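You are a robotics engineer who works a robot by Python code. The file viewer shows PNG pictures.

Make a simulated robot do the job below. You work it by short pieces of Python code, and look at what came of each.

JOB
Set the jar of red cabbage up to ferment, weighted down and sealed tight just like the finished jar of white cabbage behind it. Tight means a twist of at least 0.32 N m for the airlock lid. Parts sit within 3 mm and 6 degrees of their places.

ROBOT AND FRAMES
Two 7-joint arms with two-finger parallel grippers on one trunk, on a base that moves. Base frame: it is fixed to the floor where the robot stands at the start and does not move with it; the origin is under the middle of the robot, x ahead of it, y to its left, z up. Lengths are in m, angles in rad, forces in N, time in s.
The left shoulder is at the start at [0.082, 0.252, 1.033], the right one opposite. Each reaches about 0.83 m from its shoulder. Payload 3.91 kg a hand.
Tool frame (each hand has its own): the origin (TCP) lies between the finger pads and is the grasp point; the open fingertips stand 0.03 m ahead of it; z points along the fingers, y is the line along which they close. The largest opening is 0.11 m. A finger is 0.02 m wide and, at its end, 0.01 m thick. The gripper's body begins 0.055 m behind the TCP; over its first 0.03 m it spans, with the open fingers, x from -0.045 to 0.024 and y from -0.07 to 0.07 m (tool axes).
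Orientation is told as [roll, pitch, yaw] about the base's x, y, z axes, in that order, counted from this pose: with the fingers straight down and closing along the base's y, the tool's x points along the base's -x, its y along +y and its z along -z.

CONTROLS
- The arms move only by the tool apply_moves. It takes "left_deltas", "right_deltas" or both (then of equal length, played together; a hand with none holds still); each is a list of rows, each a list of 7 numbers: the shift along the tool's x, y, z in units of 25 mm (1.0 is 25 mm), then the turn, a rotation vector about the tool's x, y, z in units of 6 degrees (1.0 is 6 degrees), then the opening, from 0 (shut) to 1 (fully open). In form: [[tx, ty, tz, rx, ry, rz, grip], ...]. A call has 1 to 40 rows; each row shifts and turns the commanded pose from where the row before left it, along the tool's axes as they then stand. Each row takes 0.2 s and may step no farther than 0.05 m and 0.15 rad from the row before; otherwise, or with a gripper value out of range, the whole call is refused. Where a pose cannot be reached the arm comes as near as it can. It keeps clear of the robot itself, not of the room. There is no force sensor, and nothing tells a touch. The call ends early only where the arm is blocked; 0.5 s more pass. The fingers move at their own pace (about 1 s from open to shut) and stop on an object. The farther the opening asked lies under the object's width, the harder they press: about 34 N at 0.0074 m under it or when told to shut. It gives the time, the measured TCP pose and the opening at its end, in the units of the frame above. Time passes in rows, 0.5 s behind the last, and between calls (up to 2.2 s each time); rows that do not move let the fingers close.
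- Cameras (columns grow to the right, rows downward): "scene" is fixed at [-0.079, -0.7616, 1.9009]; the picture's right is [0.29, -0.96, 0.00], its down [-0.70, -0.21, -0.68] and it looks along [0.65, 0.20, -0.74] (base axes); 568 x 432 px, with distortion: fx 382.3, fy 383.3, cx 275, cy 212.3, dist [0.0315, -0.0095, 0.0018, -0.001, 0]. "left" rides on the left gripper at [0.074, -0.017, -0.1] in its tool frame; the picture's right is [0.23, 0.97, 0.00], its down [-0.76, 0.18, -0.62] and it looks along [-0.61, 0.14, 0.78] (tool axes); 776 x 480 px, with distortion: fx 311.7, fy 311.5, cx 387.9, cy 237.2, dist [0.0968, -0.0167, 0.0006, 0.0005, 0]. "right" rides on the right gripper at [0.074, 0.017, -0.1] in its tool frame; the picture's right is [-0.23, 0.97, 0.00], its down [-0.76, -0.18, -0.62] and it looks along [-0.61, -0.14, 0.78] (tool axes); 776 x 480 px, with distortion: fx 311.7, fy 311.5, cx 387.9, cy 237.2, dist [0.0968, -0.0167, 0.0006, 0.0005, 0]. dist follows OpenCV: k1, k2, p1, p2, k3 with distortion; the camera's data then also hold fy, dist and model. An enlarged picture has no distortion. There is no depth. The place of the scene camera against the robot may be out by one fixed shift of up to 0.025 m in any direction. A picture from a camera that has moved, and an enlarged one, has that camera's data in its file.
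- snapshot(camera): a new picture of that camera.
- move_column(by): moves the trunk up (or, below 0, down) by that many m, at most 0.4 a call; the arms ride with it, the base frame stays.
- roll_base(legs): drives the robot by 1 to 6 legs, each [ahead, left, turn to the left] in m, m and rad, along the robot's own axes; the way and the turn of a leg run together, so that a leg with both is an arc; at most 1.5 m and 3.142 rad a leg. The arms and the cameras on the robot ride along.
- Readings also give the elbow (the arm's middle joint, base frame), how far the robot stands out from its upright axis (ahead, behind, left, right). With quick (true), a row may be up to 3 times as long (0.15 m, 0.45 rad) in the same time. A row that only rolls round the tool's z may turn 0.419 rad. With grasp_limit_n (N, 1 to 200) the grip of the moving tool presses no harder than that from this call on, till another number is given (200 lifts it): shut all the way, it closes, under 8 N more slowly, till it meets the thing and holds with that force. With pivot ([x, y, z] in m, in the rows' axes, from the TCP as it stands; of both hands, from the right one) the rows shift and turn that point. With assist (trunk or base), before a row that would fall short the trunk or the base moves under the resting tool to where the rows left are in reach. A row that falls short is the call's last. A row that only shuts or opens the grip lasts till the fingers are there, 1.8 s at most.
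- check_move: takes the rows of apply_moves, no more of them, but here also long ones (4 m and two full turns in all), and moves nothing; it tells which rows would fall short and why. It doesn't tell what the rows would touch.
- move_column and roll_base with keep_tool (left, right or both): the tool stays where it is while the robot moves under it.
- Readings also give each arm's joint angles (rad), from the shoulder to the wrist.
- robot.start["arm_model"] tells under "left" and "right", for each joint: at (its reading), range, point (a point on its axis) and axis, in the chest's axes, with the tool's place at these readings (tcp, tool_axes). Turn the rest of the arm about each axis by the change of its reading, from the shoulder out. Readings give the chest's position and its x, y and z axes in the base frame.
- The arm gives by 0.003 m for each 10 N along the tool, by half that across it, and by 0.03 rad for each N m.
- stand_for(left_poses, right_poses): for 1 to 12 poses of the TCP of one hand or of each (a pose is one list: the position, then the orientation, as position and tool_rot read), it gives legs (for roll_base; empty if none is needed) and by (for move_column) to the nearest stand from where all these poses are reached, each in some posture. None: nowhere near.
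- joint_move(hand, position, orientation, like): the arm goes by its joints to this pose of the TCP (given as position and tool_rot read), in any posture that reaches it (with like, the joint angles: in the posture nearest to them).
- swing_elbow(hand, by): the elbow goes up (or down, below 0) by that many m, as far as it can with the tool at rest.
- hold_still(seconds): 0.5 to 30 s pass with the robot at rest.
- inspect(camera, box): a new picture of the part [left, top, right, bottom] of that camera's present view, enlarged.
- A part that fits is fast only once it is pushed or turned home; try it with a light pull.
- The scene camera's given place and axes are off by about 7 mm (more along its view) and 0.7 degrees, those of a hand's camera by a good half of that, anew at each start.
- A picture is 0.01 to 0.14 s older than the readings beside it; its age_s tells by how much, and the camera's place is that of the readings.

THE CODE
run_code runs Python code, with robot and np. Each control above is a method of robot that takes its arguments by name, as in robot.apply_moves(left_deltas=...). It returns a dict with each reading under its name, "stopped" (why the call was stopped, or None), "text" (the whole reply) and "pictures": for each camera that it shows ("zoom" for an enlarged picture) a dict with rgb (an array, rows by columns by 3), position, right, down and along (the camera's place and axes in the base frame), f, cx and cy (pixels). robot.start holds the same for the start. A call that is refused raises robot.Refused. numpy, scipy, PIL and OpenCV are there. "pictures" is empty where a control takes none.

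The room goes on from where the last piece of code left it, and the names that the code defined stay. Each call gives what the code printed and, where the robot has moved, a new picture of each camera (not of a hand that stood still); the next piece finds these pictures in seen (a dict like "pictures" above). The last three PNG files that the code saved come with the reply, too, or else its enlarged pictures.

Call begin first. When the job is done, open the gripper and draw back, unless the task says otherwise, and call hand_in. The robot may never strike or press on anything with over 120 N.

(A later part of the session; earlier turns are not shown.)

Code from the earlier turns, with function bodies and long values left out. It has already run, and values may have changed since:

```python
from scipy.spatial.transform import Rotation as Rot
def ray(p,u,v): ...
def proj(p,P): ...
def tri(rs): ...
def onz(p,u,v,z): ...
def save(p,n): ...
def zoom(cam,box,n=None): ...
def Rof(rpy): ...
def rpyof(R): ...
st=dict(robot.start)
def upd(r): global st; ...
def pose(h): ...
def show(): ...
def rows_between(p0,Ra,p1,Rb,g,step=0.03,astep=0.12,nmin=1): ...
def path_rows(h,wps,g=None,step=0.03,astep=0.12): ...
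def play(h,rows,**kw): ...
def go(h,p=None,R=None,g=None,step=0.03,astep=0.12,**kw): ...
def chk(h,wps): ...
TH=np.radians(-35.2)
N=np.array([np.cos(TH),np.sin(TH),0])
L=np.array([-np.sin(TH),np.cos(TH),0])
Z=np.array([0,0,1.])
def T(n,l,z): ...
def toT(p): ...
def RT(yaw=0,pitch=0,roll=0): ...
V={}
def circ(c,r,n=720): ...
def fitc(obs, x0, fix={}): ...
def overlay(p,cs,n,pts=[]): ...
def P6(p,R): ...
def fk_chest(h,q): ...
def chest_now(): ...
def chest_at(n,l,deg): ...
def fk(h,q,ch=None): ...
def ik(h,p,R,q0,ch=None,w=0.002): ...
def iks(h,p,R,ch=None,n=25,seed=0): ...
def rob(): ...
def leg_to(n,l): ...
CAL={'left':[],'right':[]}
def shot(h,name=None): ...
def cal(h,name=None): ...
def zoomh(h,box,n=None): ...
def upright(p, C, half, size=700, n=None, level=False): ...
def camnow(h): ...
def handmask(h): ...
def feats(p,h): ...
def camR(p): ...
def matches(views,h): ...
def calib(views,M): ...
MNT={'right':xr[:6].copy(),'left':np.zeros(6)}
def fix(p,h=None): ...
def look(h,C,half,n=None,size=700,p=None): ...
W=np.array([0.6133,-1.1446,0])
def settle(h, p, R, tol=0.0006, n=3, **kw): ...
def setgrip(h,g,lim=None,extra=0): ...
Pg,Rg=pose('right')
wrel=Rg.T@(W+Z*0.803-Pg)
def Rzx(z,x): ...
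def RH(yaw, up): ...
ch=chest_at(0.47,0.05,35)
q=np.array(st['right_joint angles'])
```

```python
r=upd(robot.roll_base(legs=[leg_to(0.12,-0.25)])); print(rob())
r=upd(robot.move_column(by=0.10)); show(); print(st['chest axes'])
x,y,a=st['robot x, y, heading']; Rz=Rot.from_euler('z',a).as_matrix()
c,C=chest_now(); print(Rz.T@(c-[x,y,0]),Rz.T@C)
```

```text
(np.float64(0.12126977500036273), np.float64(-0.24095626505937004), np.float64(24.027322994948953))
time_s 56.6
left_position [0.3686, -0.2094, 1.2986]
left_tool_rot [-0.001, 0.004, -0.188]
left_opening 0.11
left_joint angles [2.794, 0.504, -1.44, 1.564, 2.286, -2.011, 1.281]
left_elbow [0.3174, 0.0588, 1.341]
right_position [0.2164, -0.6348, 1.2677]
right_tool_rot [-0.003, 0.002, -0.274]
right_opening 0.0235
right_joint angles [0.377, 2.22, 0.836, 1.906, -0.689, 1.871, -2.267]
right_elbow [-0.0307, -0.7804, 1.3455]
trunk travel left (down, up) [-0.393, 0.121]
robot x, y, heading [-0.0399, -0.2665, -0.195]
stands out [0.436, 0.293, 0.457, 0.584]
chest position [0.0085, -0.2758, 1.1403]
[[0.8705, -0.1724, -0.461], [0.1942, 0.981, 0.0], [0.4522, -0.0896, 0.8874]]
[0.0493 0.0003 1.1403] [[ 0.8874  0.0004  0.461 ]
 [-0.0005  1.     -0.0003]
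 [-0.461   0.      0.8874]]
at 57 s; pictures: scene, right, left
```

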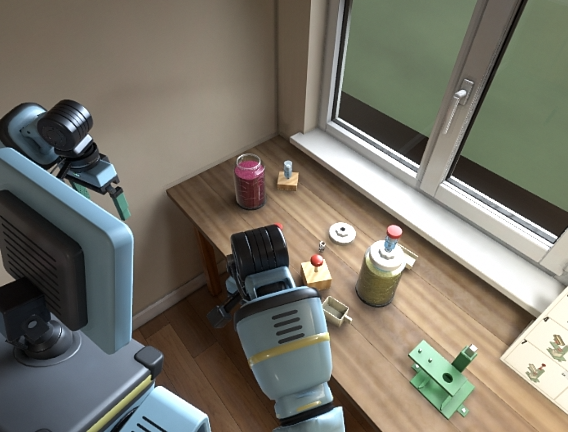

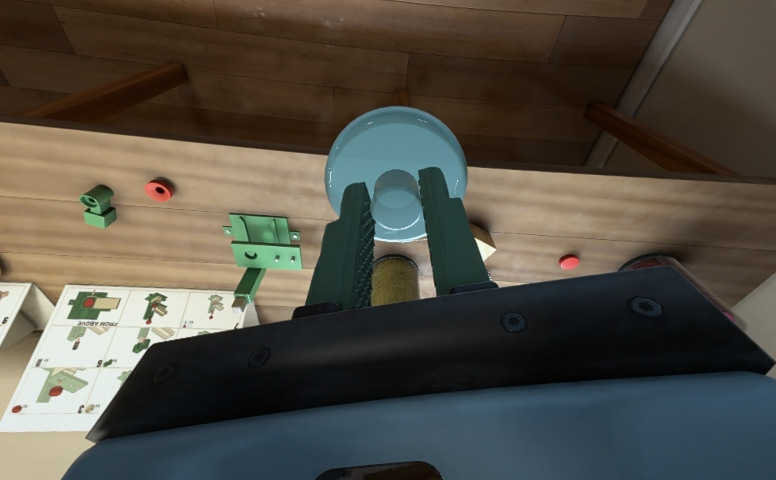

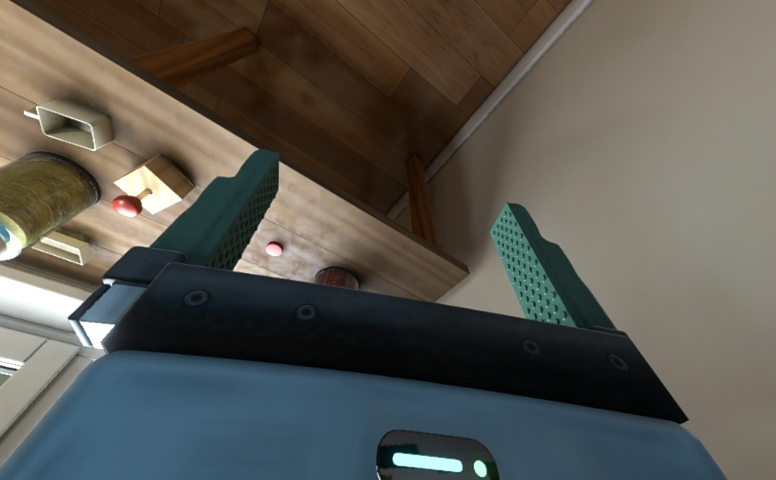

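```python
c_rel,C_rel=Rz.T@(c-[x,y,0]),Rz.T@C
def chest_at2(n,l,deg):
    Rz=Rot.from_euler('z',TH+np.radians(deg)).as_matrix()
    return T(n,l,0)+Rz@c_rel,Rz@C_rel
ch=chest_at2(0.47,0.03,32)
print('shoulders',toT(fk('left',np.zeros(7),ch)[2][1]),toT(fk('right',np.zeros(7),ch)[2][1]))
qr=np.array([2.3,0.45,-1.7,1.5,-1.2,1.6,-2.1])
for nme,p,R in [('jar',T(0.956,0.272,1.0),RT(40)),('jar hi',T(0.956,0.272,1.16),RT(40)),('lid',T(1.104,-0.092,0.845),RT(30)),('air',T(1.13,0.26,0.88),RT(30)),('cap',T(0.95,0.083,0.835),RT(30)),('carry',T(0.88,0.15,1.15),RT(40))]:
    s,e=ik('right',p,R,qr,ch);print(nme,s.round(2),round(e,4),toT(fk('right',s,ch)[2][3]).round(3))
print('left view');o1=iks('left',T(0.77,0.33,0.98),RH(-15,18),ch,12)
print('left hold');o1=iks('left',T(0.905,0.272,0.91),RH(0,0),ch,12)
```

```text
shoulders [0.3933 0.2795 1.1311] [ 0.6602 -0.148   1.1311]
jar [ 2.28  0.29 -1.73  1.46 -1.34  1.51 -2.14] 0.0 [ 0.967 -0.036  1.202]
jar hi [ 2.51  0.22 -1.61  1.22 -1.17  1.78 -2.24] 0.0 [ 0.936 -0.027  1.276]
lid [ 2.1   1.24 -1.93  1.75 -1.61  1.27 -2.59] 0.0 [ 0.937 -0.335  1.128]
air [ 2.03  0.15 -1.83  0.66 -1.38  1.4  -2.61] 0.0001 [0.954 0.011 1.117]
cap [ 2.05  0.82 -1.91  2.04 -1.73  1.27 -1.86] 0.0 [ 0.989 -0.208  1.121]
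carry [ 2.58  0.57 -1.55  1.88 -1.05  1.72 -1.92] 0.0 [ 0.959 -0.142  1.281]
left view
[ 0.2  -0.24  0.03  2.34 -1.74  0.96 -1.22] elbow T [0.383 0.182 0.812]
[ 0.38  0.59 -0.47  2.34  1.66 -0.05  1.99] elbow T [0.3   0.426 0.846]
[ 0.4   0.61 -0.5   2.34 -1.33  0.02 -1.29] elbow T [0.301 0.434 0.85 ]
[ 0.41  0.63 -0.51  2.34 -0.59  0.01 -2.02] elbow T [0.301 0.438 0.852]
[ 0.41  0.63 -0.51  2.34  0.01  0.01 -2.63] elbow T [0.301 0.439 0.852]
[ 0.41  0.63 -0.51  2.34  0.03  0.01 -2.64] elbow T [0.301 0.439 0.852]
[ 0.51  0.75 -0.65  2.34 -1.58 -0.15 -0.99] elbow T [0.307 0.477 0.876]
[ 0.63  0.84 -0.8   2.34 -1.54 -0.28 -0.98] elbow T [0.317 0.508 0.899]
[ 0.99  0.98 -1.22  2.34 -1.48 -0.56 -0.94] elbow T [0.349 0.559 0.954]
[ 1.05  0.99 -1.29  2.34 -1.48 -0.6  -0.93] elbow T [0.354 0.565 0.962]
[ 1.33  1.01 -1.61  2.34 -1.44 -0.76 -0.9 ] elbow T [0.381 0.585 0.997]
left hold
[ 0.44 -0.08 -0.52  2.03  0.09 -0.47  2.97] elbow T [0.427 0.251 0.8  ]
[ 0.64  0.18 -0.76  2.03 -0.38 -0.52 -2.57] elbow T [0.435 0.351 0.807]
[ 0.37 -0.22 -0.42  2.03 -2.83  0.5  -0.52] elbow T [0.432 0.203 0.808]
[ 0.68  0.22 -0.81  2.03 -0.44 -0.55 -2.46] elbow T [0.439 0.368 0.812]
[ 0.73  0.26 -0.87  2.03 -0.5  -0.58 -2.35] elbow T [0.443 0.386 0.818]
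[ 0.92  0.39 -1.09  2.03 -0.64 -0.71 -2.01] elbow T [0.466 0.444 0.849]
[ 0.93  0.39 -1.1   2.03  2.5   0.71  1.15] elbow T [0.467 0.447 0.851]
[ 0.96  0.4  -1.13  2.03 -0.65 -0.73 -1.96] elbow T [0.471 0.453 0.856]
[ 1.    0.42 -1.17  2.03 -0.66 -0.76 -1.91] elbow T [0.475 0.461 0.863]
[ 1.01  0.42 -1.18  2.03 -0.67 -0.76 -1.9 ] elbow T [0.477 0.463 0.865]
[ 1.4   0.49 -1.61  2.03  2.44  1.01  1.63] elbow T [0.532 0.518 0.943]
[ 1.79  0.4  -2.03  2.03 -0.63 -1.25 -1.18] elbow T [0.595 0.528 1.035]
at 57 s; pictures: none, as the robot has not moved
```

```python
def tonow(p,R,ch):
    c0,C0=ch;c1,C1=chest_now();M=C1@C0.T
    return c1+M@(p-c0),M@R
def jm(h,p,R,like):
    r=upd(robot.joint_move(hand=h,position=[float(x) for x in p],orientation=[float(x) for x in rpyof(R)],like=[float(x) for x in like]))
    print(h,toT(pose(h)[0]),st[h+'_joint angles'],'elbow',toT(np.array(st[h+'_elbow'])))
    return r
ql,e=ik('left',T(0.77,0.33,0.98),RH(-15,18),np.array([0.3,0.25,-0.3,2.34,-1.6,0.4,-1.2]),ch);print(ql,e,toT(fk('left',ql,ch)[2][3]))
p,R=tonow(T(0.77,0.33,0.98),RH(-15,18),ch);print(toT(p))
jm('left',p,R,ql)
show()
```

```text
[ 0.2549  0.2848 -0.2487  2.3354 -1.6257  0.3975 -1.1253] 8.714188959575605e-06 [0.3109 0.33   0.8112]
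[0.4597 0.0147 0.98  ]
Traceback (most recent call last):
  File "code30", line 11, in <module>
    jm('left',p,R,ql)
    ~~^^^^^^^^^^^^^^^
  File "code30", line 6, in jm
    r=upd(robot.joint_move(hand=h,position=[float(x) for x in p],orientation=[float(x) for x in rpyof(R)],like=[float(x) for x in like]))
          ~~~~~~~~~~~~~~~~^^^^^^^^^^^^^^^^^^^^^^^^^^^^^^^^^^^^^^^^^^^^^^^^^^^^^^^^^^^^^^^^^^^^^^^^^^^^^^^^^^^^^^^^^^^^^^^^^^^^^^^^^^^^^^
Refused: it found no way there; nothing moved
at 57 s; pictures: scene
```

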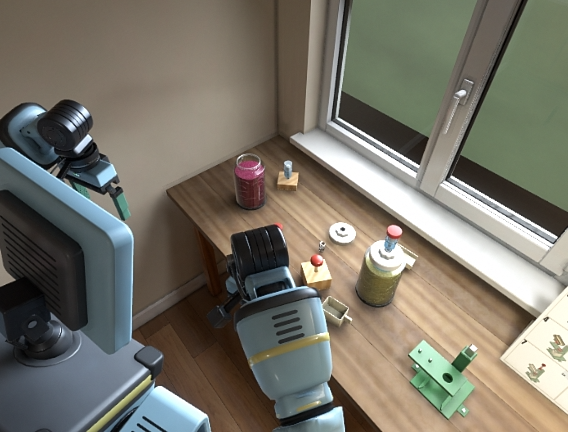

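```python
ql2=ql.copy();ql2[4]+=np.pi;ql2[5]*=-1;ql2[6]+=np.pi
try: jm('left',p,R,ql2)
except robot.Refused as e: print(e)
show()
```

```text
it found no way there; nothing moved
time_s 56.6
left_position [0.3686, -0.2094, 1.2986]
left_tool_rot [-0.001, 0.004, -0.188]
left_opening 0.11
left_joint angles [2.794, 0.504, -1.44, 1.564, 2.286, -2.011, 1.281]
left_elbow [0.3174, 0.0588, 1.341]
right_position [0.2164, -0.6348, 1.2677]
right_tool_rot [-0.003, 0.002, -0.274]
right_opening 0.0235
right_joint angles [0.377, 2.22, 0.836, 1.906, -0.689, 1.871, -2.267]
right_elbow [-0.0307, -0.7804, 1.3455]
trunk travel left (down, up) [-0.393, 0.121]
robot x, y, heading [-0.0399, -0.2665, -0.195]
stands out [0.436, 0.293, 0.457, 0.584]
chest position [0.0085, -0.2758, 1.1403]
at 57 s; pictures: scene
```

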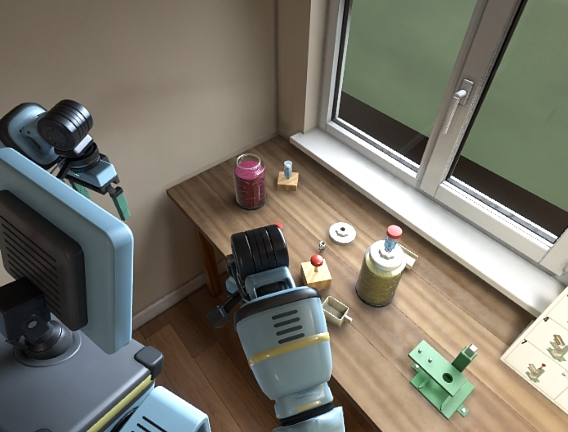

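```python
go('left',T(0.52,0.05,1.12),RT(0,-45)); print(st['left_joint angles'],toT(np.array(st['left_elbow'])))
q0=np.array(st['left_joint angles'])
for t in np.linspace(0,1,9):
    a,B,pts=fk('left',q0+(ql2-q0)*t); print(round(t,2),toT(a),'z',toT(B[:,2]),'elbow',toT(pts[3]))
```

```text
left at [ 0.4541 -0.2579  1.1209] rpy [-0.007 -0.788 -0.61 ] open 0.11 err [0.363  0.9876 0.9   ] [-0.3175  0.0408 -0.0344]
[2.447, 0.768, -1.557, 2.244, 1.262, -1.257, 1.173] [0.2133 0.3049 1.2304]
0.0 [0.5191 0.0517 1.1204] z [ 0.7085 -0.001  -0.7057] elbow [0.2129 0.3071 1.2284]
0.12 [ 0.513  -0.0158  1.0762] z [ 0.6172 -0.2893 -0.7317] elbow [0.2462 0.3046 1.166 ]
0.25 [ 0.4974 -0.0739  1.053 ] z [ 0.5075 -0.5553 -0.6589] elbow [0.263  0.2948 1.0948]
0.38 [ 0.4811 -0.1149  1.0487] z [ 0.4195 -0.7639 -0.4904] elbow [0.2609 0.2766 1.0203]
0.5 [ 0.4714 -0.133   1.0555] z [ 0.3892 -0.8849 -0.2559] elbow [0.2392 0.2499 0.9489]
0.62 [ 0.4704 -0.1255  1.0615] z [ 0.4361 -0.8999 -0.006 ] elbow [0.1992 0.2153 0.8868]
0.75 [ 0.4745 -0.0942  1.0547] z [ 0.5557 -0.8068  0.2009] elbow [0.1436 0.1739 0.8397]
0.88 [ 0.4746 -0.0445  1.0266] z [ 0.7182 -0.6208  0.3144] elbow [0.0766 0.1276 0.8124]
1.0 [0.4586 0.0154 0.9762] z [ 0.8763 -0.3709  0.3076] elbow [0.0037 0.0789 0.8082]
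at 59 s; pictures: scene, left
```

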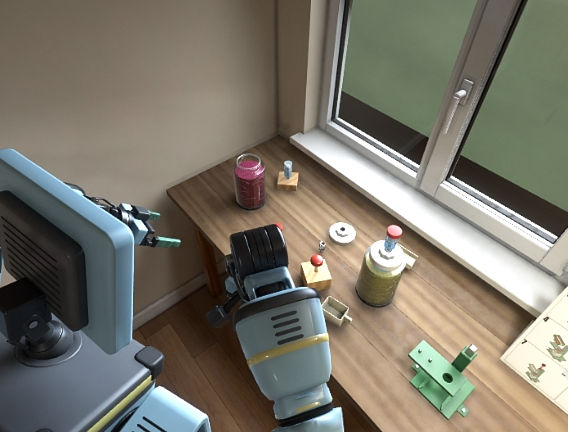

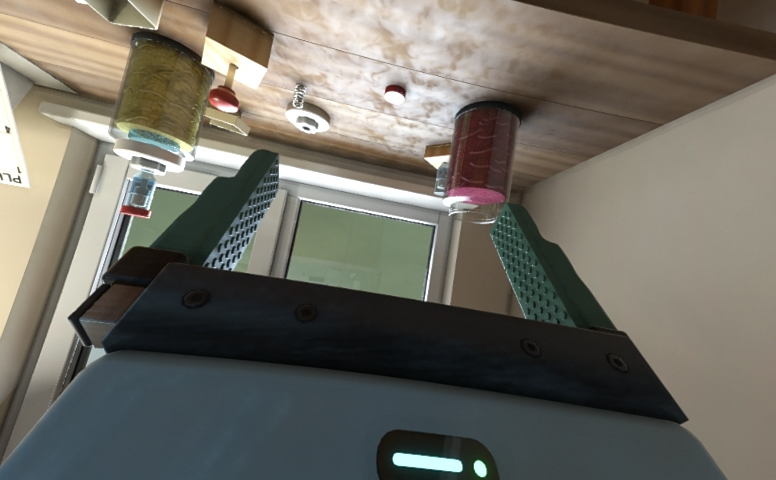

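```python
cal('left','L5')
p,R=tonow(T(0.77,0.33,0.98),RH(-15,18),ch)
try: jm('left',p,R,ql2)
except robot.Refused as e: print(e)
show()
```

```text
it found no way there; nothing moved
time_s 59.1
left_position [0.4537, -0.258, 1.1214]
left_tool_rot [-0.008, -0.785, -0.608]
left_opening 0.11
left_joint angles [2.447, 0.768, -1.555, 2.244, 1.265, -1.257, 1.173]
left_elbow [0.3488, 0.1268, 1.2278]
right_position [0.2158, -0.6347, 1.2673]
right_tool_rot [-0.003, 0.001, -0.274]
right_opening 0.0235
right_joint angles [0.38, 2.224, 0.84, 1.899, -0.686, 1.876, -2.267]
right_elbow [-0.0303, -0.7818, 1.3456]
trunk travel left (down, up) [-0.393, 0.121]
robot x, y, heading [-0.04, -0.2664, -0.195]
stands out [0.533, 0.294, 0.525, 0.583]
chest position [0.0082, -0.2748, 1.1374]
at 59 s; pictures: scene
```

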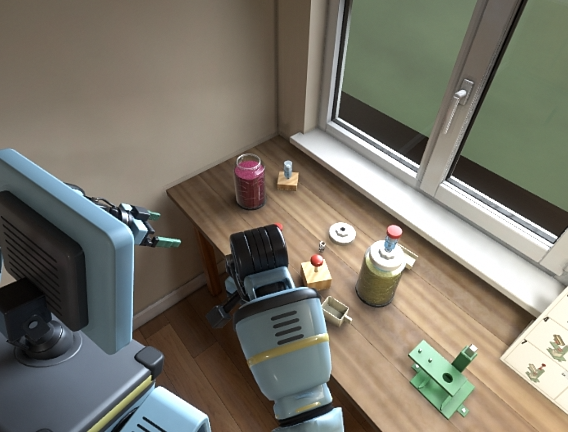

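```python
go('left',T(0.54,0.02,1.0),RT(-10,-90)); print(st['left_joint angles'],toT(np.array(st['left_elbow'])))
r=upd(robot.swing_elbow(hand='left',by=-0.3)); print(st['left_joint angles'],toT(np.array(st['left_elbow'])))
P,Q=pose('left')
for s in (1,-1):
    chk('left',[(None,Q@Rot.from_rotvec([0,0,s*np.pi/2]).as_matrix()),(None,Q@Rot.from_rotvec([0,0,s*np.pi*0.999]).as_matrix()),(p,R)])
```

```text
left at [ 0.4517 -0.2952  0.9989] rpy [ 1.605 -1.568 -2.399] open 0.11 err [-1.0869 -0.2694 -1.1   ] [ 0.1086 -0.1178 -0.2928]
[1.71, 0.826, -1.709, 2.34, -0.511, -0.963, 1.702] [0.1974 0.3161 1.0438]
[0.543, 0.082, -0.34, 2.344, 0.358, -0.813, -0.154] [0.1193 0.0537 0.7994]
every row is in reach
every row is in reach
at 64 s; pictures: scene, left
```

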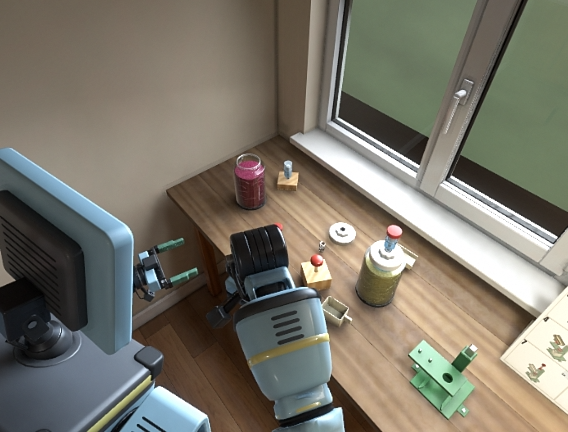

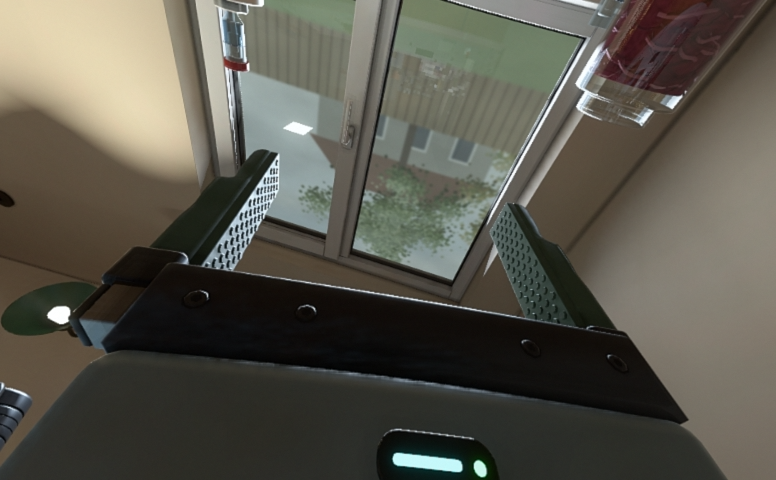

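```python
Q=RT(-10,-75)
go('left',None,Q); cal('left')
go('left',None,Q@Rot.from_rotvec([0,0,-np.pi/2]).as_matrix()); cal('left'); print(st['left_joint angles'],toT(np.array(st['left_elbow'])))
go('left',T(0.54,0.02,1.02),RH(-10,0)); cal('left'); print(st['left_joint angles'],toT(np.array(st['left_elbow'])))
go('left',p,R); cal('left'); print(st['left_joint angles'],toT(np.array(st['left_elbow'])))
show()
```

```text
left at [ 0.452  -0.2957  1.    ] rpy [-0.003 -1.306 -0.788] open 0.11 err None [ 0.0903  0.1528 -0.115 ]
left at [ 0.4521 -0.2958  0.9994] rpy [-1.311  0.001  0.782] open 0.11 err None [-0.1218 -0.0402  0.0054]
[0.621, -0.154, -0.241, 2.382, 0.3, -1.306, 1.286] [ 0.1706 -0.0078  0.8102]
left at [ 0.4528 -0.2934  1.0197] rpy [ 1.315  1.566 -2.611] open 0.11 err [ 0.0131  1.5306 -0.3   ] [-0.1385  0.2373  0.2568]
[0.518, -0.187, -0.209, 2.374, 0.436, -0.995, 2.709] [ 0.1455 -0.0311  0.8034]
left at [ 0.3849 -0.252   0.975 ] rpy [-3.131  1.255 -1.004] open 0.11 err [ 1.4012 -0.078  -1.2729] [-0.002  -0.3335  0.0724]
[0.281, 0.384, -0.309, 2.327, 1.593, -0.291, 1.974] [0.002  0.1111 0.8174]
time_s 75.0
left_position [0.3849, -0.2521, 0.9753]
left_tool_rot [-3.131, 1.255, -1.004]
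left_opening 0.11
left_joint angles [0.281, 0.384, -0.309, 2.327, 1.593, -0.291, 1.974]
left_elbow [0.0657, 0.0896, 0.8174]
right_position [0.2157, -0.6348, 1.2674]
right_tool_rot [-0.003, 0.001, -0.274]
right_opening 0.0235
right_joint angles [0.379, 2.222, 0.838, 1.902, -0.688, 1.874, -2.267]
right_elbow [-0.0324, -0.7813, 1.3453]
trunk travel left (down, up) [-0.393, 0.121]
robot x, y, heading [-0.04, -0.2664, -0.195]
stands out [0.481, 0.294, 0.438, 0.584]
chest position [0.0071, -0.2761, 1.1376]
at 75 s; pictures: scene, left
```

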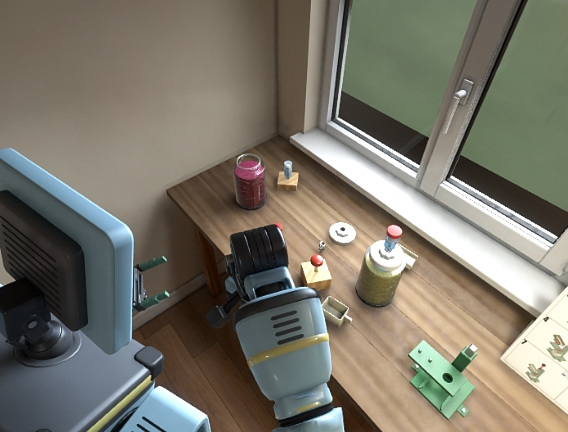

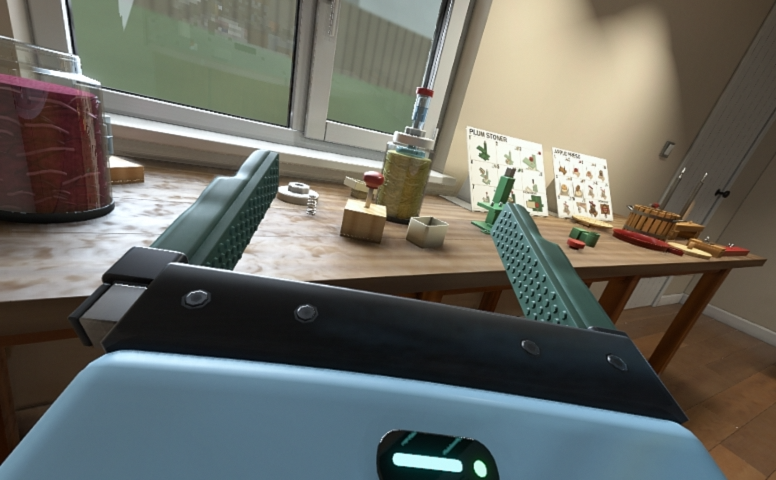

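```python
pr,Rr=tonow(T(0.88,0.12,1.17),RT(40),ch)
qc,e=ik('right',pr,Rr,np.array([2.58,0.57,-1.55,1.88,-1.05,1.72,-1.92]));print(qc,e,toT(pr))
q0=np.array(st['right_joint angles'])
for t in np.linspace(0,1,9):
    a,B,pts=fk('right',q0+(qc-q0)*t); print(round(t,2),toT(a),'z',toT(B[:,2]),'elbow',toT(pts[3]))
chk('right',[(pr,Rr)])
```

```text
[ 2.6175  0.641  -1.5207  1.9253 -1.0001  1.7632 -1.9291] 1.767015277500091e-06 [ 0.5386 -0.2096  1.1673]
0.0 [ 0.5413 -0.3952  1.2681] z [ 0.0026 -0.0027 -1.    ] elbow [ 0.4241 -0.6569  1.3447]
0.12 [ 0.5584 -0.4611  1.2553] z [-0.0017  0.1863 -0.9825] elbow [ 0.3996 -0.7129  1.2901]
0.25 [ 0.5739 -0.4944  1.2229] z [-0.0366  0.3693 -0.9286] elbow [ 0.4007 -0.7428  1.2232]
0.38 [ 0.5908 -0.4864  1.1873] z [-0.1085  0.5043 -0.8567] elbow [ 0.428  -0.744   1.1618]
0.5 [ 0.6037 -0.4413  1.1639] z [-0.2053  0.5579 -0.8041] elbow [ 0.4744 -0.7188  1.123 ]
0.62 [ 0.6032 -0.3741  1.158 ] z [-0.2888  0.5174 -0.8055] elbow [ 0.5266 -0.6737  1.1175]
0.75 [ 0.5858 -0.3035  1.1628] z [-0.3048  0.393  -0.8675] elbow [ 0.5688 -0.6175  1.1478]
0.88 [ 0.559  -0.2454  1.1672] z [-0.2098  0.2108 -0.9547] elbow [ 0.5873 -0.5595  1.2072]
1.0 [ 0.5386 -0.2096  1.1673] z [-0.0001 -0.0001 -1.    ] elbow [ 0.5734 -0.507   1.2826]
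every row is in reach
at 75 s; pictures: scene
```

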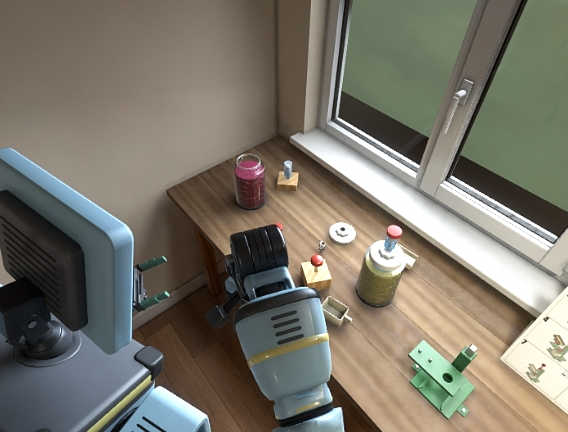

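```python
try: jm('right',pr,Rr,qc)
except robot.Refused as e: print(e)
show()
```

```text
it found no way there; nothing moved
time_s 75.0
left_position [0.3849, -0.2521, 0.9753]
left_tool_rot [-3.131, 1.255, -1.004]
left_opening 0.11
left_joint angles [0.281, 0.384, -0.309, 2.327, 1.593, -0.291, 1.974]
left_elbow [0.0657, 0.0896, 0.8174]
right_position [0.2157, -0.6348, 1.2674]
right_tool_rot [-0.003, 0.001, -0.274]
right_opening 0.0235
right_joint angles [0.379, 2.222, 0.838, 1.902, -0.688, 1.874, -2.267]
right_elbow [-0.0324, -0.7813, 1.3453]
trunk travel left (down, up) [-0.393, 0.121]
robot x, y, heading [-0.04, -0.2664, -0.195]
stands out [0.481, 0.294, 0.438, 0.584]
chest position [0.0071, -0.2761, 1.1376]
at 75 s; pictures: scene
```

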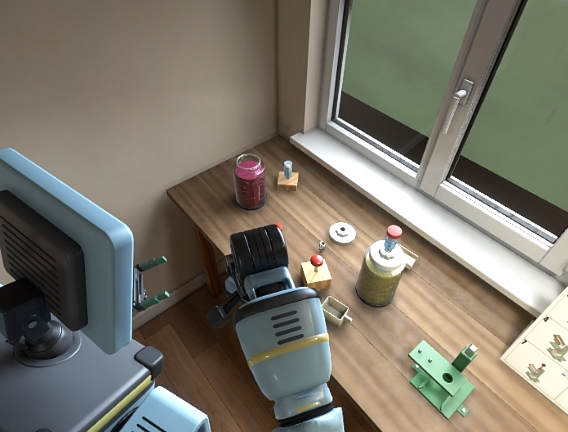

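```python
q0=np.array(st['right_joint angles'])
for t in [0.25,0.5,0.75]:
    qq=q0+(qc-q0)*t; a,B,_=fk('right',qq)
    try: jm('right',a,B,qq)
    except robot.Refused as e: print(t,e); break
print(st['right_opening'])
```

```text
right [ 0.573  -0.4939  1.2225] [1.021, 2.035, 0.005, 1.911, -0.66, 1.7, -2.354] elbow [ 0.3578 -0.7355  1.2736]
right [ 0.6028 -0.4403  1.1644] [0.77, 1.836, 0.091, 1.92, -0.618, 1.541, -2.405] elbow [ 0.4137 -0.7371  1.2266]
0.75 it found no way there; nothing moved
0.0235
at 78 s; pictures: scene, right
```

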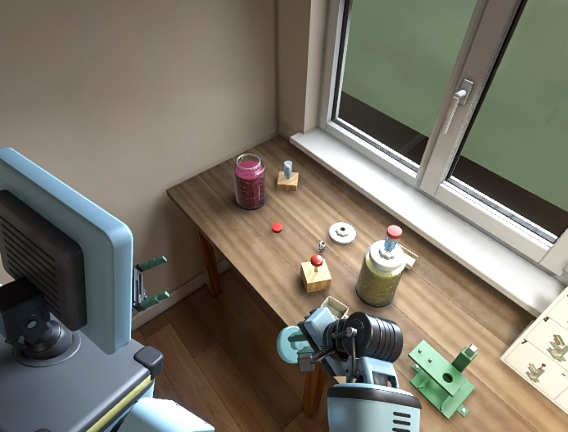

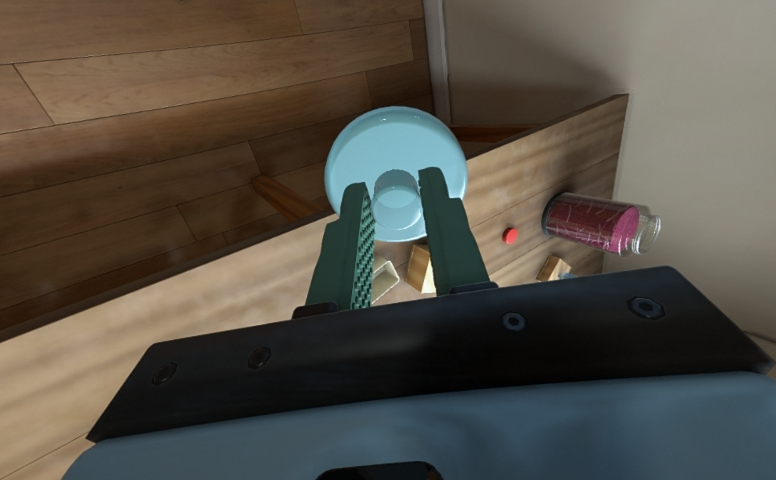

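```python
def js(h): print(h,'TCP',toT(pose(h)[0]),'q',st[h+'_joint angles'],'elbow',toT(np.array(st[h+'_elbow'])))
r=upd(robot.swing_elbow(hand='right',by=-0.15)); js('right')
go('right',T(0.64,-0.22,1.05),Rr); js('right')
```

```text
right TCP [ 0.6028 -0.4411  1.1659] q [-0.667, 1.625, 1.744, 1.913, -0.775, 1.731, -2.182] elbow [ 0.4602 -0.725   1.1529]
right at [ 0.3981 -0.5475  1.0478] rpy [-0.003  0.    -0.056] open 0.0235 err [ 1.9424  1.1886 -2.2   ] [-0.1724  0.0019 -0.0323]
right TCP [ 0.6409 -0.2179  1.0478] q [-0.808, 2.409, 1.52, 1.841, -1.33, 1.655, -2.169] elbow [ 0.6    -0.5194  1.2068]
at 85 s; pictures: scene, right
```

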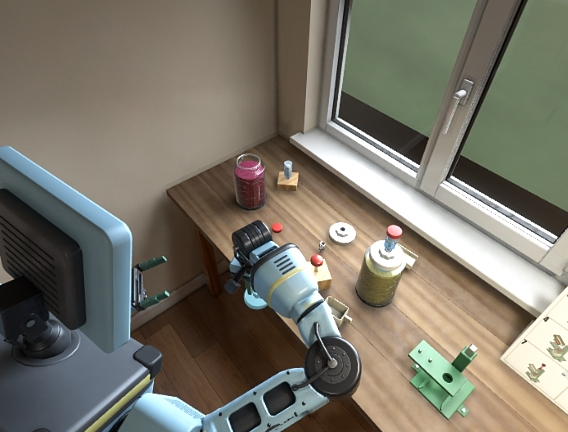

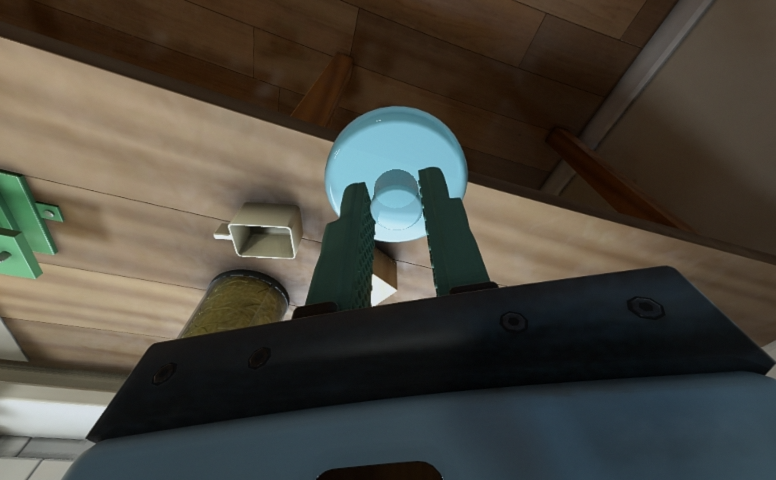

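```python
qr=np.array([-0.3,2.2,1.0,1.8,-1.2,1.6,-2.2])
for stand in [(0.47,0.06,45),(0.47,0.05,55)]:
    ch=chest_at2(*stand);print(stand,'shoulders',toT(fk('left',np.zeros(7),ch)[2][1]),toT(fk('right',np.zeros(7),ch)[2][1]))
    for nme,p,R in [('jar',T(0.956,0.272,1.0),RT(45)),('jar hi',T(0.956,0.272,1.16),RT(45)),('lid',T(1.104,-0.092,0.845),RT(20)),('air',T(1.13,0.26,0.88),RT(30)),('cap',T(0.95,0.083,0.835),RT(30))]:
        s,e=ik('right',p,R,qr,ch);print(nme,s.round(2),round(e,4),toT(fk('right',s,ch)[2][3]).round(3))
    for nme,p,R,q in [('view',T(0.77,0.33,0.98),RH(-15,18),np.array(st['left_joint angles'])),('hold',T(0.905,0.272,0.91),RH(0,0),np.array([0.5,0,-0.4,2,0.3,-0.5,2.7]))]:
        s,e=ik('left',p,R,q,ch);print(nme,s.round(2),round(e,4),toT(fk('left',s,ch)[2][3]).round(3))
```

```text
(0.47, 0.06, 45) shoulders [0.3391 0.2858 1.1311] [ 0.6953 -0.0707  1.1311]
jar [-0.57  2.48  1.06  1.85 -1.21  1.31 -2.11] 0.0 [ 1.001 -0.026  1.258]
jar hi [-0.35  2.53  1.19  1.63 -0.98  1.62 -2.23] 0.0 [ 0.97  -0.035  1.318]
lid [-0.59  1.38  0.86  1.91 -1.73  1.39 -2.52] 0.0 [ 0.91  -0.324  1.094]
air [-0.87  2.47  0.98  1.28 -1.26  1.19 -2.38] 0.0 [ 1.021 -0.009  1.175]
cap [-0.72  1.94  0.75  2.3  -1.8   1.14 -1.78] 0.0 [ 1.007 -0.189  1.16 ]
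view [ 0.44  0.18 -0.53  2.2   1.37 -0.43  2.09] 0.0 [0.316 0.325 0.8  ]
hold [ 0.45 -0.28 -0.67  1.84  0.24 -0.45  2.69] 0.0 [0.426 0.218 0.816]
(0.47, 0.05, 55) shoulders [0.3019 0.2497 1.1311] [ 0.7146 -0.0396  1.1311]
jar [-0.47  2.24  0.97  1.99 -1.26  1.35 -2.03] 0.0 [ 1.027 -0.023  1.249]
jar hi [-0.24  2.31  1.1   1.78 -1.    1.66 -2.13] 0.0 [ 0.999 -0.03   1.306]
lid [-0.73  1.07  1.08  1.97 -1.8   1.48 -2.58] 0.0 [ 0.894 -0.315  1.07 ]
air [-0.77  2.2   0.88  1.47 -1.32  1.17 -2.3 ] 0.0 [ 1.044 -0.015  1.182]
cap [-0.62  1.58  0.68  2.41 -1.89  1.29 -1.81] 0.0 [ 1.004 -0.205  1.12 ]
view [ 0.58  0.11 -0.65  2.06  1.47 -0.49  2.03] 0.0 [0.32  0.306 0.802]
hold [ 0.55 -0.3  -0.78  1.69  0.34 -0.44  2.67] 0.0 [0.425 0.216 0.822]
at 85 s; pictures: none, as the robot has not moved
```

```python
ch=chest_at2(0.47,0.055,50)
pl,Rl=tonow(T(0.75,0.31,0.98),RH(-15,18),ch); pr,Rr=tonow(T(0.86,0.10,1.15),RT(45),ch)
go('right',pr,Rr); js('right')
go('left',pl,Rl); js('left')
n0,l0,a0=rob()
r=upd(robot.roll_base(legs=[[0,0,float(np.radians(50-a0))]])); print(rob())
r=upd(robot.roll_base(legs=[leg_to(0.25,0.04)])); print(rob()); js('left');js('right'); print(st['stands out'])
```

```text
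right at [ 0.1868 -0.5886  1.1528] rpy [ 0.001 -0.007 -0.283] open 0.0235 err [ 0.124  -2.7086  0.4786] [ 0.0012 -0.1441 -0.0344]
right TCP [ 0.4919 -0.3733  1.1528] q [-0.405, 1.983, 1.677, 2.342, -0.843, 1.869, -1.74] elbow [ 0.5157 -0.6634  1.2327]
left at [ 0.3176 -0.3887  0.9837] rpy [-3.134  1.25  -1.325] open 0.11 err [-0.7941 -0.2508  0.9904] [-0.278   0.0334 -0.1508]
left TCP [ 0.4836 -0.1345  0.9837] q [0.461, 0.19, -0.637, 2.222, 1.34, -0.421, 2.129] elbow [0.0794 0.0641 0.7967]
(np.float64(0.12139520111929411), np.float64(-0.23939925886519808), np.float64(50.09690267340141))
(np.float64(0.24860995266163952), np.float64(0.03721103918969956), np.float64(49.98231111437524))
left TCP [0.5307 0.29   0.9818] q [0.461, 0.192, -0.635, 2.222, 1.34, -0.422, 2.131] elbow [0.0794 0.2916 0.7986]
right TCP [0.6429 0.0785 1.1526] q [-0.405, 1.983, 1.677, 2.342, -0.845, 1.868, -1.742] elbow [ 0.7876 -0.1759  1.2329]
[0.446, 0.293, 0.371, 0.609]
at 93 s; pictures: scene, right, left
```

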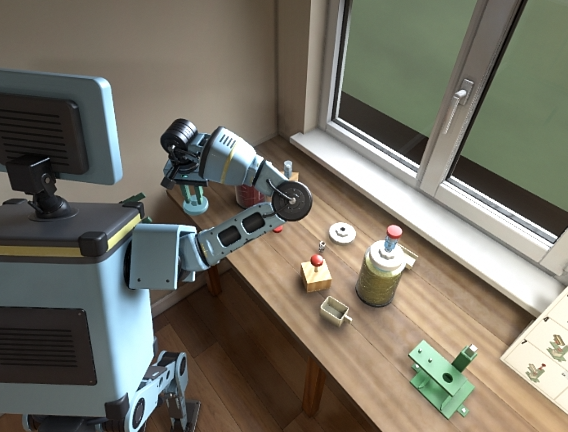

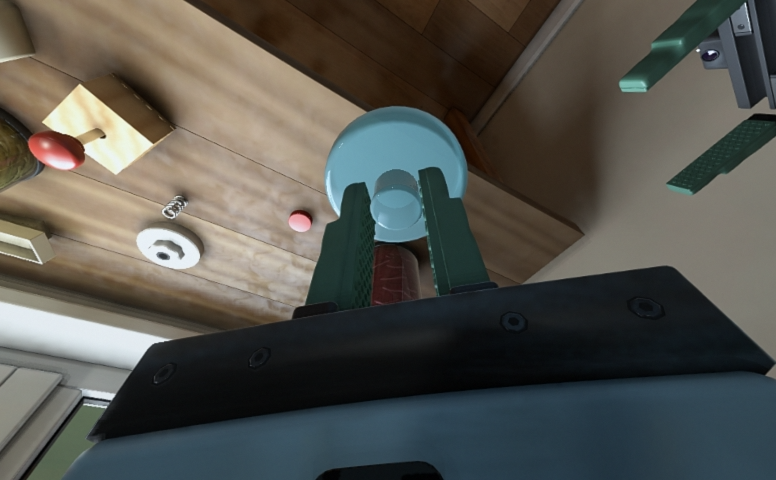

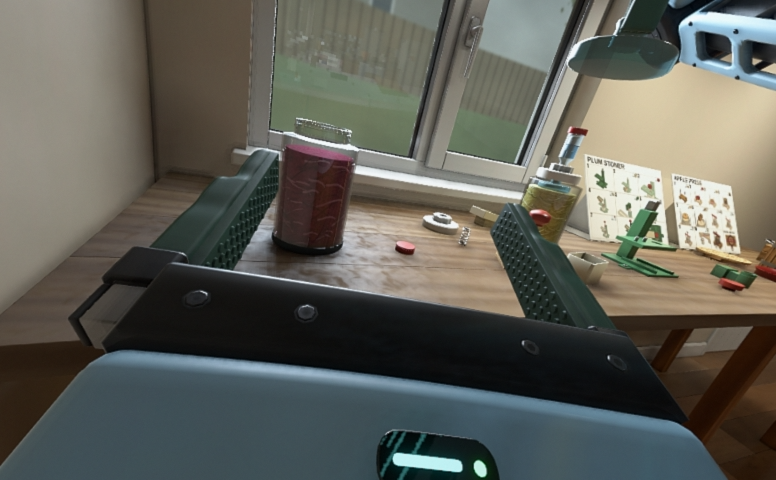

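```python
cal('left','L6')
S=seen['scene']
print('hip',toT(onz(S,128,415,0.8)),'knee',toT(onz(S,182,365,0.48)),'torso',toT(onz(S,152,360,0.9)))
r=upd(robot.roll_base(legs=[leg_to(0.46,0.055)])); print(rob()); js('left');js('right'); print(st['stands out'])
```

```text
hip [ 0.2533 -0.1997  0.8   ] knee [ 0.4395 -0.0282  0.48  ] torso [ 0.3652 -0.1575  0.9   ]
(np.float64(0.464280104145703), np.float64(0.05363315107706443), np.float64(49.75312799632292))
left TCP [0.7394 0.305  0.9829] q [0.463, 0.192, -0.635, 2.222, 1.342, -0.422, 2.131] elbow [0.2886 0.3094 0.7989]
right TCP [0.8519 0.092  1.1535] q [-0.405, 1.983, 1.677, 2.342, -0.845, 1.868, -1.74] elbow [ 0.9979 -0.1571  1.2323]
[0.445, 0.294, 0.372, 0.609]
at 95 s; pictures: scene, right, left
```

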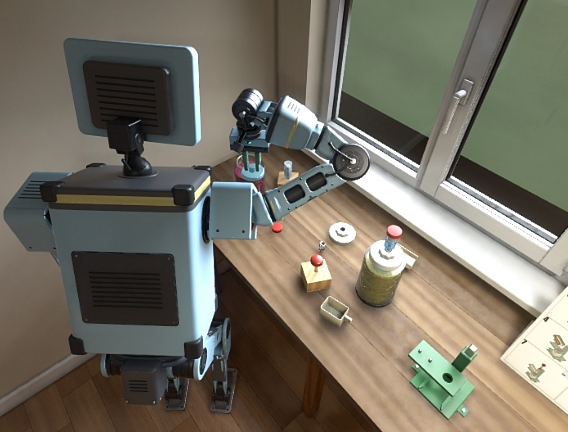

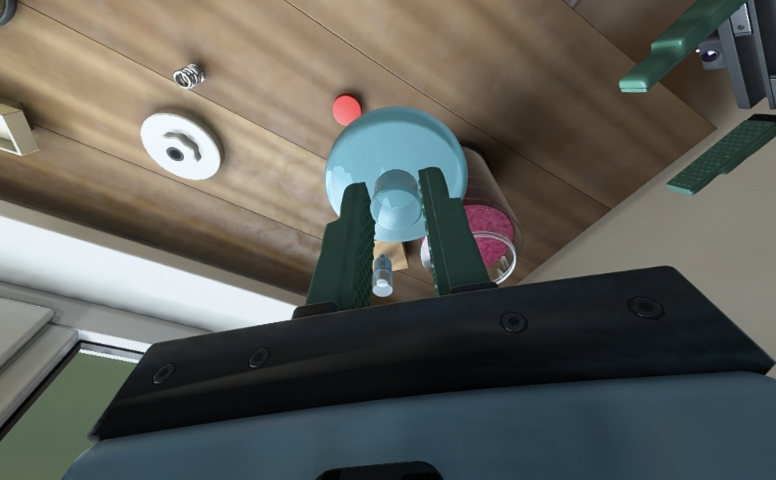

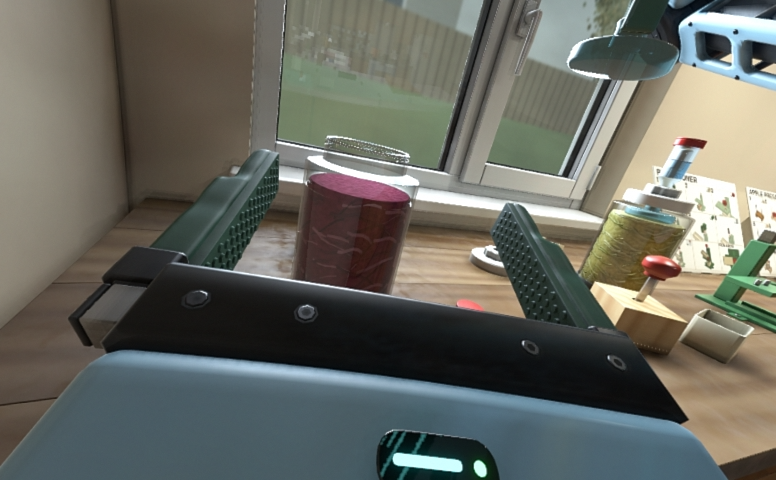

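```python
cal('left','L7')
Ml=matches(CAL['left'],'left'); xl=calib(CAL['left'],Ml); MNT['left']=xl[:6].copy()
J=T(0.956,0.272,0)
V['jL']=look('left',J+Z*0.98,0.075,'a.png')
go('right',T(0.93,0.17,1.12),RT(30,0)); js('right')
cal('right')
V['jR1']=look('right',J+Z*1.0,0.07,'b.png')
```

```text
(0, 2, 3) (0, 3, 2) (0, 4, 1) (0, 5, 2) (0, 6, 1) (1, 2, 48) (1, 3, 86) (1, 4, 45) (1, 5, 19) (1, 6, 10) (1, 7, 8) (2, 3, 43) (2, 4, 26) (2, 5, 35) (2, 6, 23) (2, 7, 23) (3, 4, 20) (3, 5, 11) (3, 6, 7) (4, 5, 121) (4, 6, 85) (4, 7, 55) (5, 6, 154) (5, 7, 70) (6, 7, 96) 
before 0.877396077872048
after 0.20221119360648404 mount mm [-1.1412 -1.0348 -3.0575] deg [ 0.1876 -0.3255 -0.1043] sd [0.4787 0.6621 1.5021 0.9709 1.1457 1.8976]
[[ 0.214   0.1238  0.1047  0.2525 -1.1021  0.2267]
 [-0.5874 -0.0469 -0.1148  0.218   0.044  -1.222 ]
 [ 0.0655  0.1418  0.1774 -0.6638  3.2049 -1.2862]
 [ 0.0302 -0.12   -0.1921  0.4419  0.7512  0.4592]
 [ 0.3161  0.1683  0.2852  0.3815 -0.8515  0.4811]
 [-0.0746 -0.2063  0.0272  3.6162 -0.0708  0.3717]
 [-0.1294 -0.3238 -0.8373 -1.1742 -1.1695 -1.1378]
 [ 0.1656  0.2632  0.5497 -0.9828 -0.1236  0.3144]]
right at [ 0.8569 -0.3984  1.1199] rpy [-0.002 -0.005 -0.088] open 0.0235 err [-1.0382 -1.2326 -0.1   ] [-0.1397 -0.2751  0.1577]
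right TCP [0.9299 0.1684 1.1199] q [-0.557, 2.08, 1.532, 2.093, -1.127, 1.81, -1.721] elbow [ 1.0126 -0.116   1.2256]
at 98 s; pictures: scene, right, a.png, b.png
```

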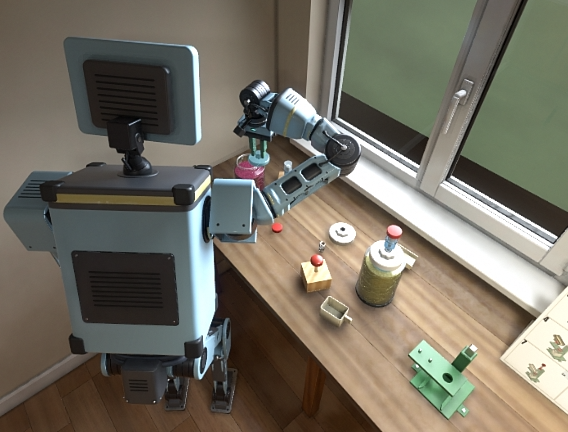

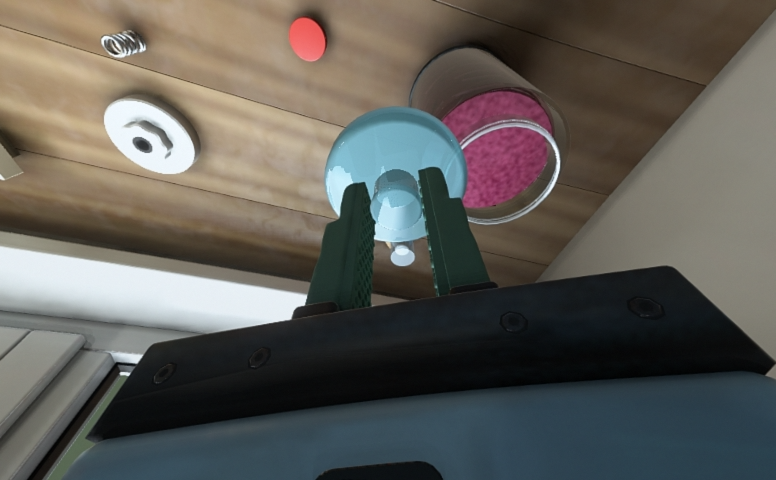

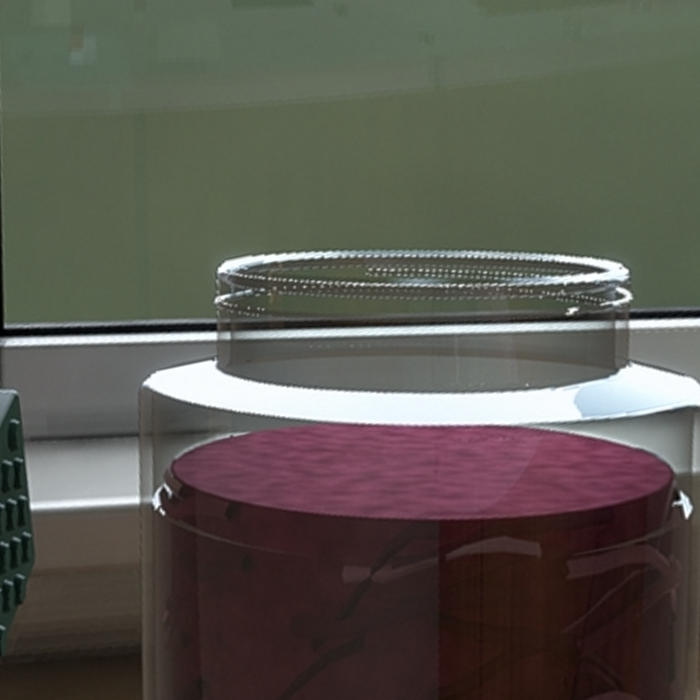

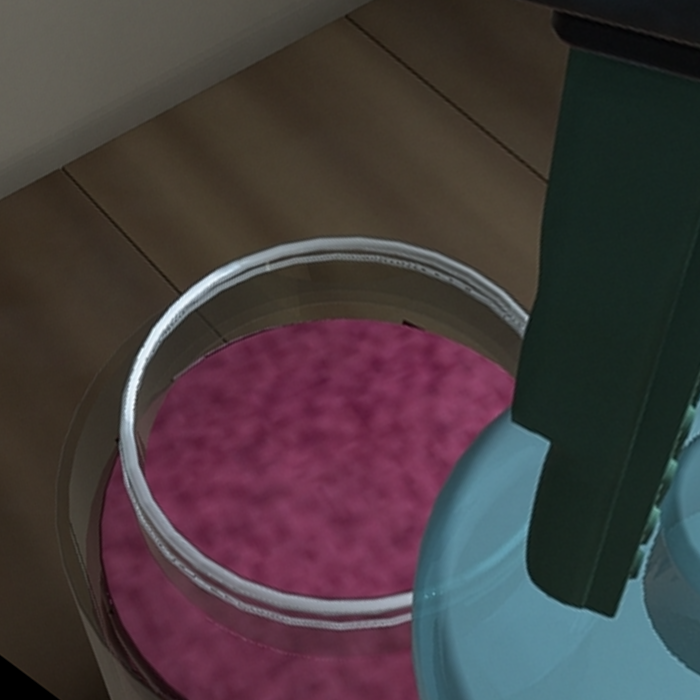

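```python
go('right',T(0.97,0.22,1.12),RT(75,0)); js('right'); cal('right')
go('right',T(1.03,0.27,1.13),RT(60,5)); js('right'); cal('right')
V['jR2']=look('right',T(0.956,0.258,1.0),0.07,'b.png')
```

```text
right at [ 0.9195 -0.3784  1.1189] rpy [-0.003  0.001  0.692] open 0.0235 err [ 0.0543  0.9675 -1.1   ] [-0.1688 -0.0658 -0.1512]
right TCP [0.9695 0.2208 1.1189] q [-0.607, 2.204, 1.511, 1.855, -1.203, 1.805, -2.63] elbow [ 1.0162 -0.0721  1.2277]
right at [ 0.9997 -0.371   1.1312] rpy [0.007 0.09  0.436] open 0.0235 err [2.404  2.0962 1.2   ] [0.2965 0.3102 0.1455]
right TCP [1.0308 0.2731 1.1312] q [-0.597, 2.398, 1.389, 1.421, -1.187, 1.854, -2.632] elbow [ 1.0054 -0.0143  1.2457]
at 102 s; pictures: scene, right, b.png
```

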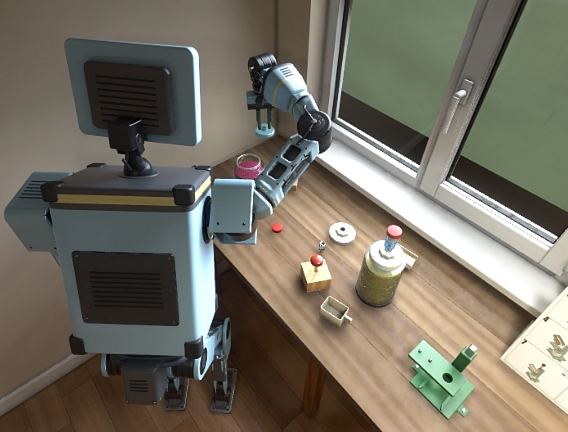

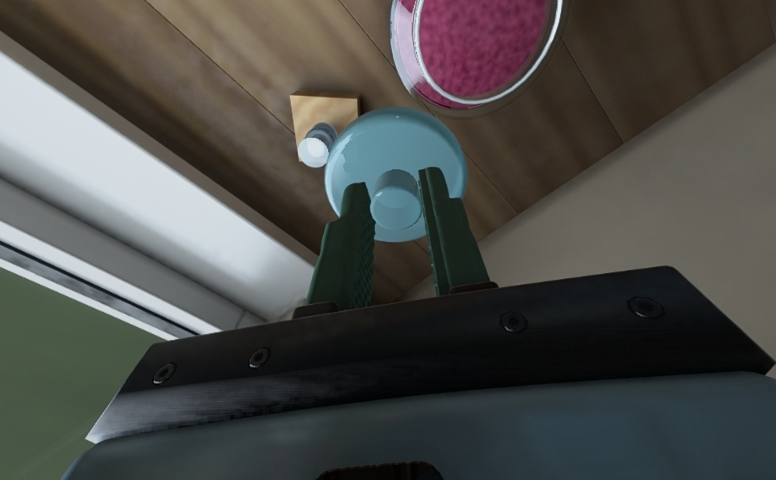

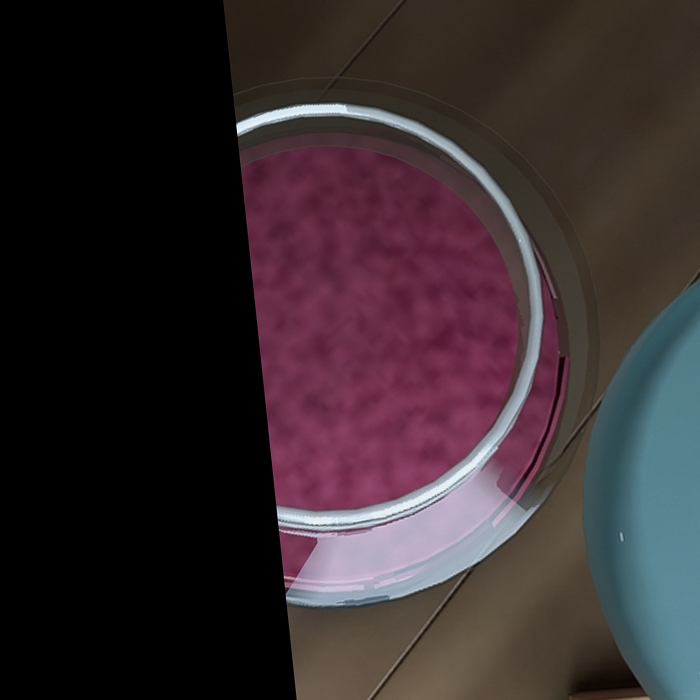

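```python
o1=(V['jR1'],[(128,420),(160,330),(230,272),(340,245),(440,260),(510,309),(145,503),(200,565),(290,602),(380,605)])
o2=(V['jR2'],[(240,128),(320,108),(400,121),(470,164),(522,240),(537,310),(522,390),(480,455),(410,501),(330,517),(285,514)])
o3=(V['jL'],[(223,270),(420,254),(624,270),(420,284),(300,258),(550,259),(300,280),(550,281)])
rim=fitc([o1,o2],[*T(0.956,0.26,1.0),0.042])
rim2=fitc([o1,o2,o3],[*T(0.956,0.26,1.0),0.042])
fitc([o3],rim,{3:rim[3]})
cab=fitc([(V['jL'],[(171,470),(200,447),(300,428),(420,424),(560,433),(674,470),(620,503),(440,519),(260,509),(190,487)])],[*rim[:2],0.95,0.052],{0:rim2[0],1:rim2[1]})
d=np.linalg.norm(rim[:3]-V['jL']['position']); print('neck dia',(630-217)/V['jL']['f']*d,'body',2*(423-139)/V['jL']['f']*d)
overlay(V['jR2'],[rim],'a.png');overlay(V['jL'],[rim,cab],'b.png')
```

```text
circle [ 0.9247 -0.3317  0.9991  0.0422] T [0.9468 0.262  0.9991] rms px 1.17
circle [ 0.9246 -0.3317  0.9985  0.0424] T [0.9467 0.2619 0.9985] rms px 2.65
circle [ 0.9258 -0.3381  0.9978  0.0422] T [0.9514 0.2574 0.9978] rms px 0.47
circle [ 0.9246 -0.3317  0.9569  0.0529] T [0.9467 0.2619 0.9569] rms px 6.93
neck dia 0.08637036439222977 body 0.11878539219076636
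at 102 s; pictures: a.png, b.png
```

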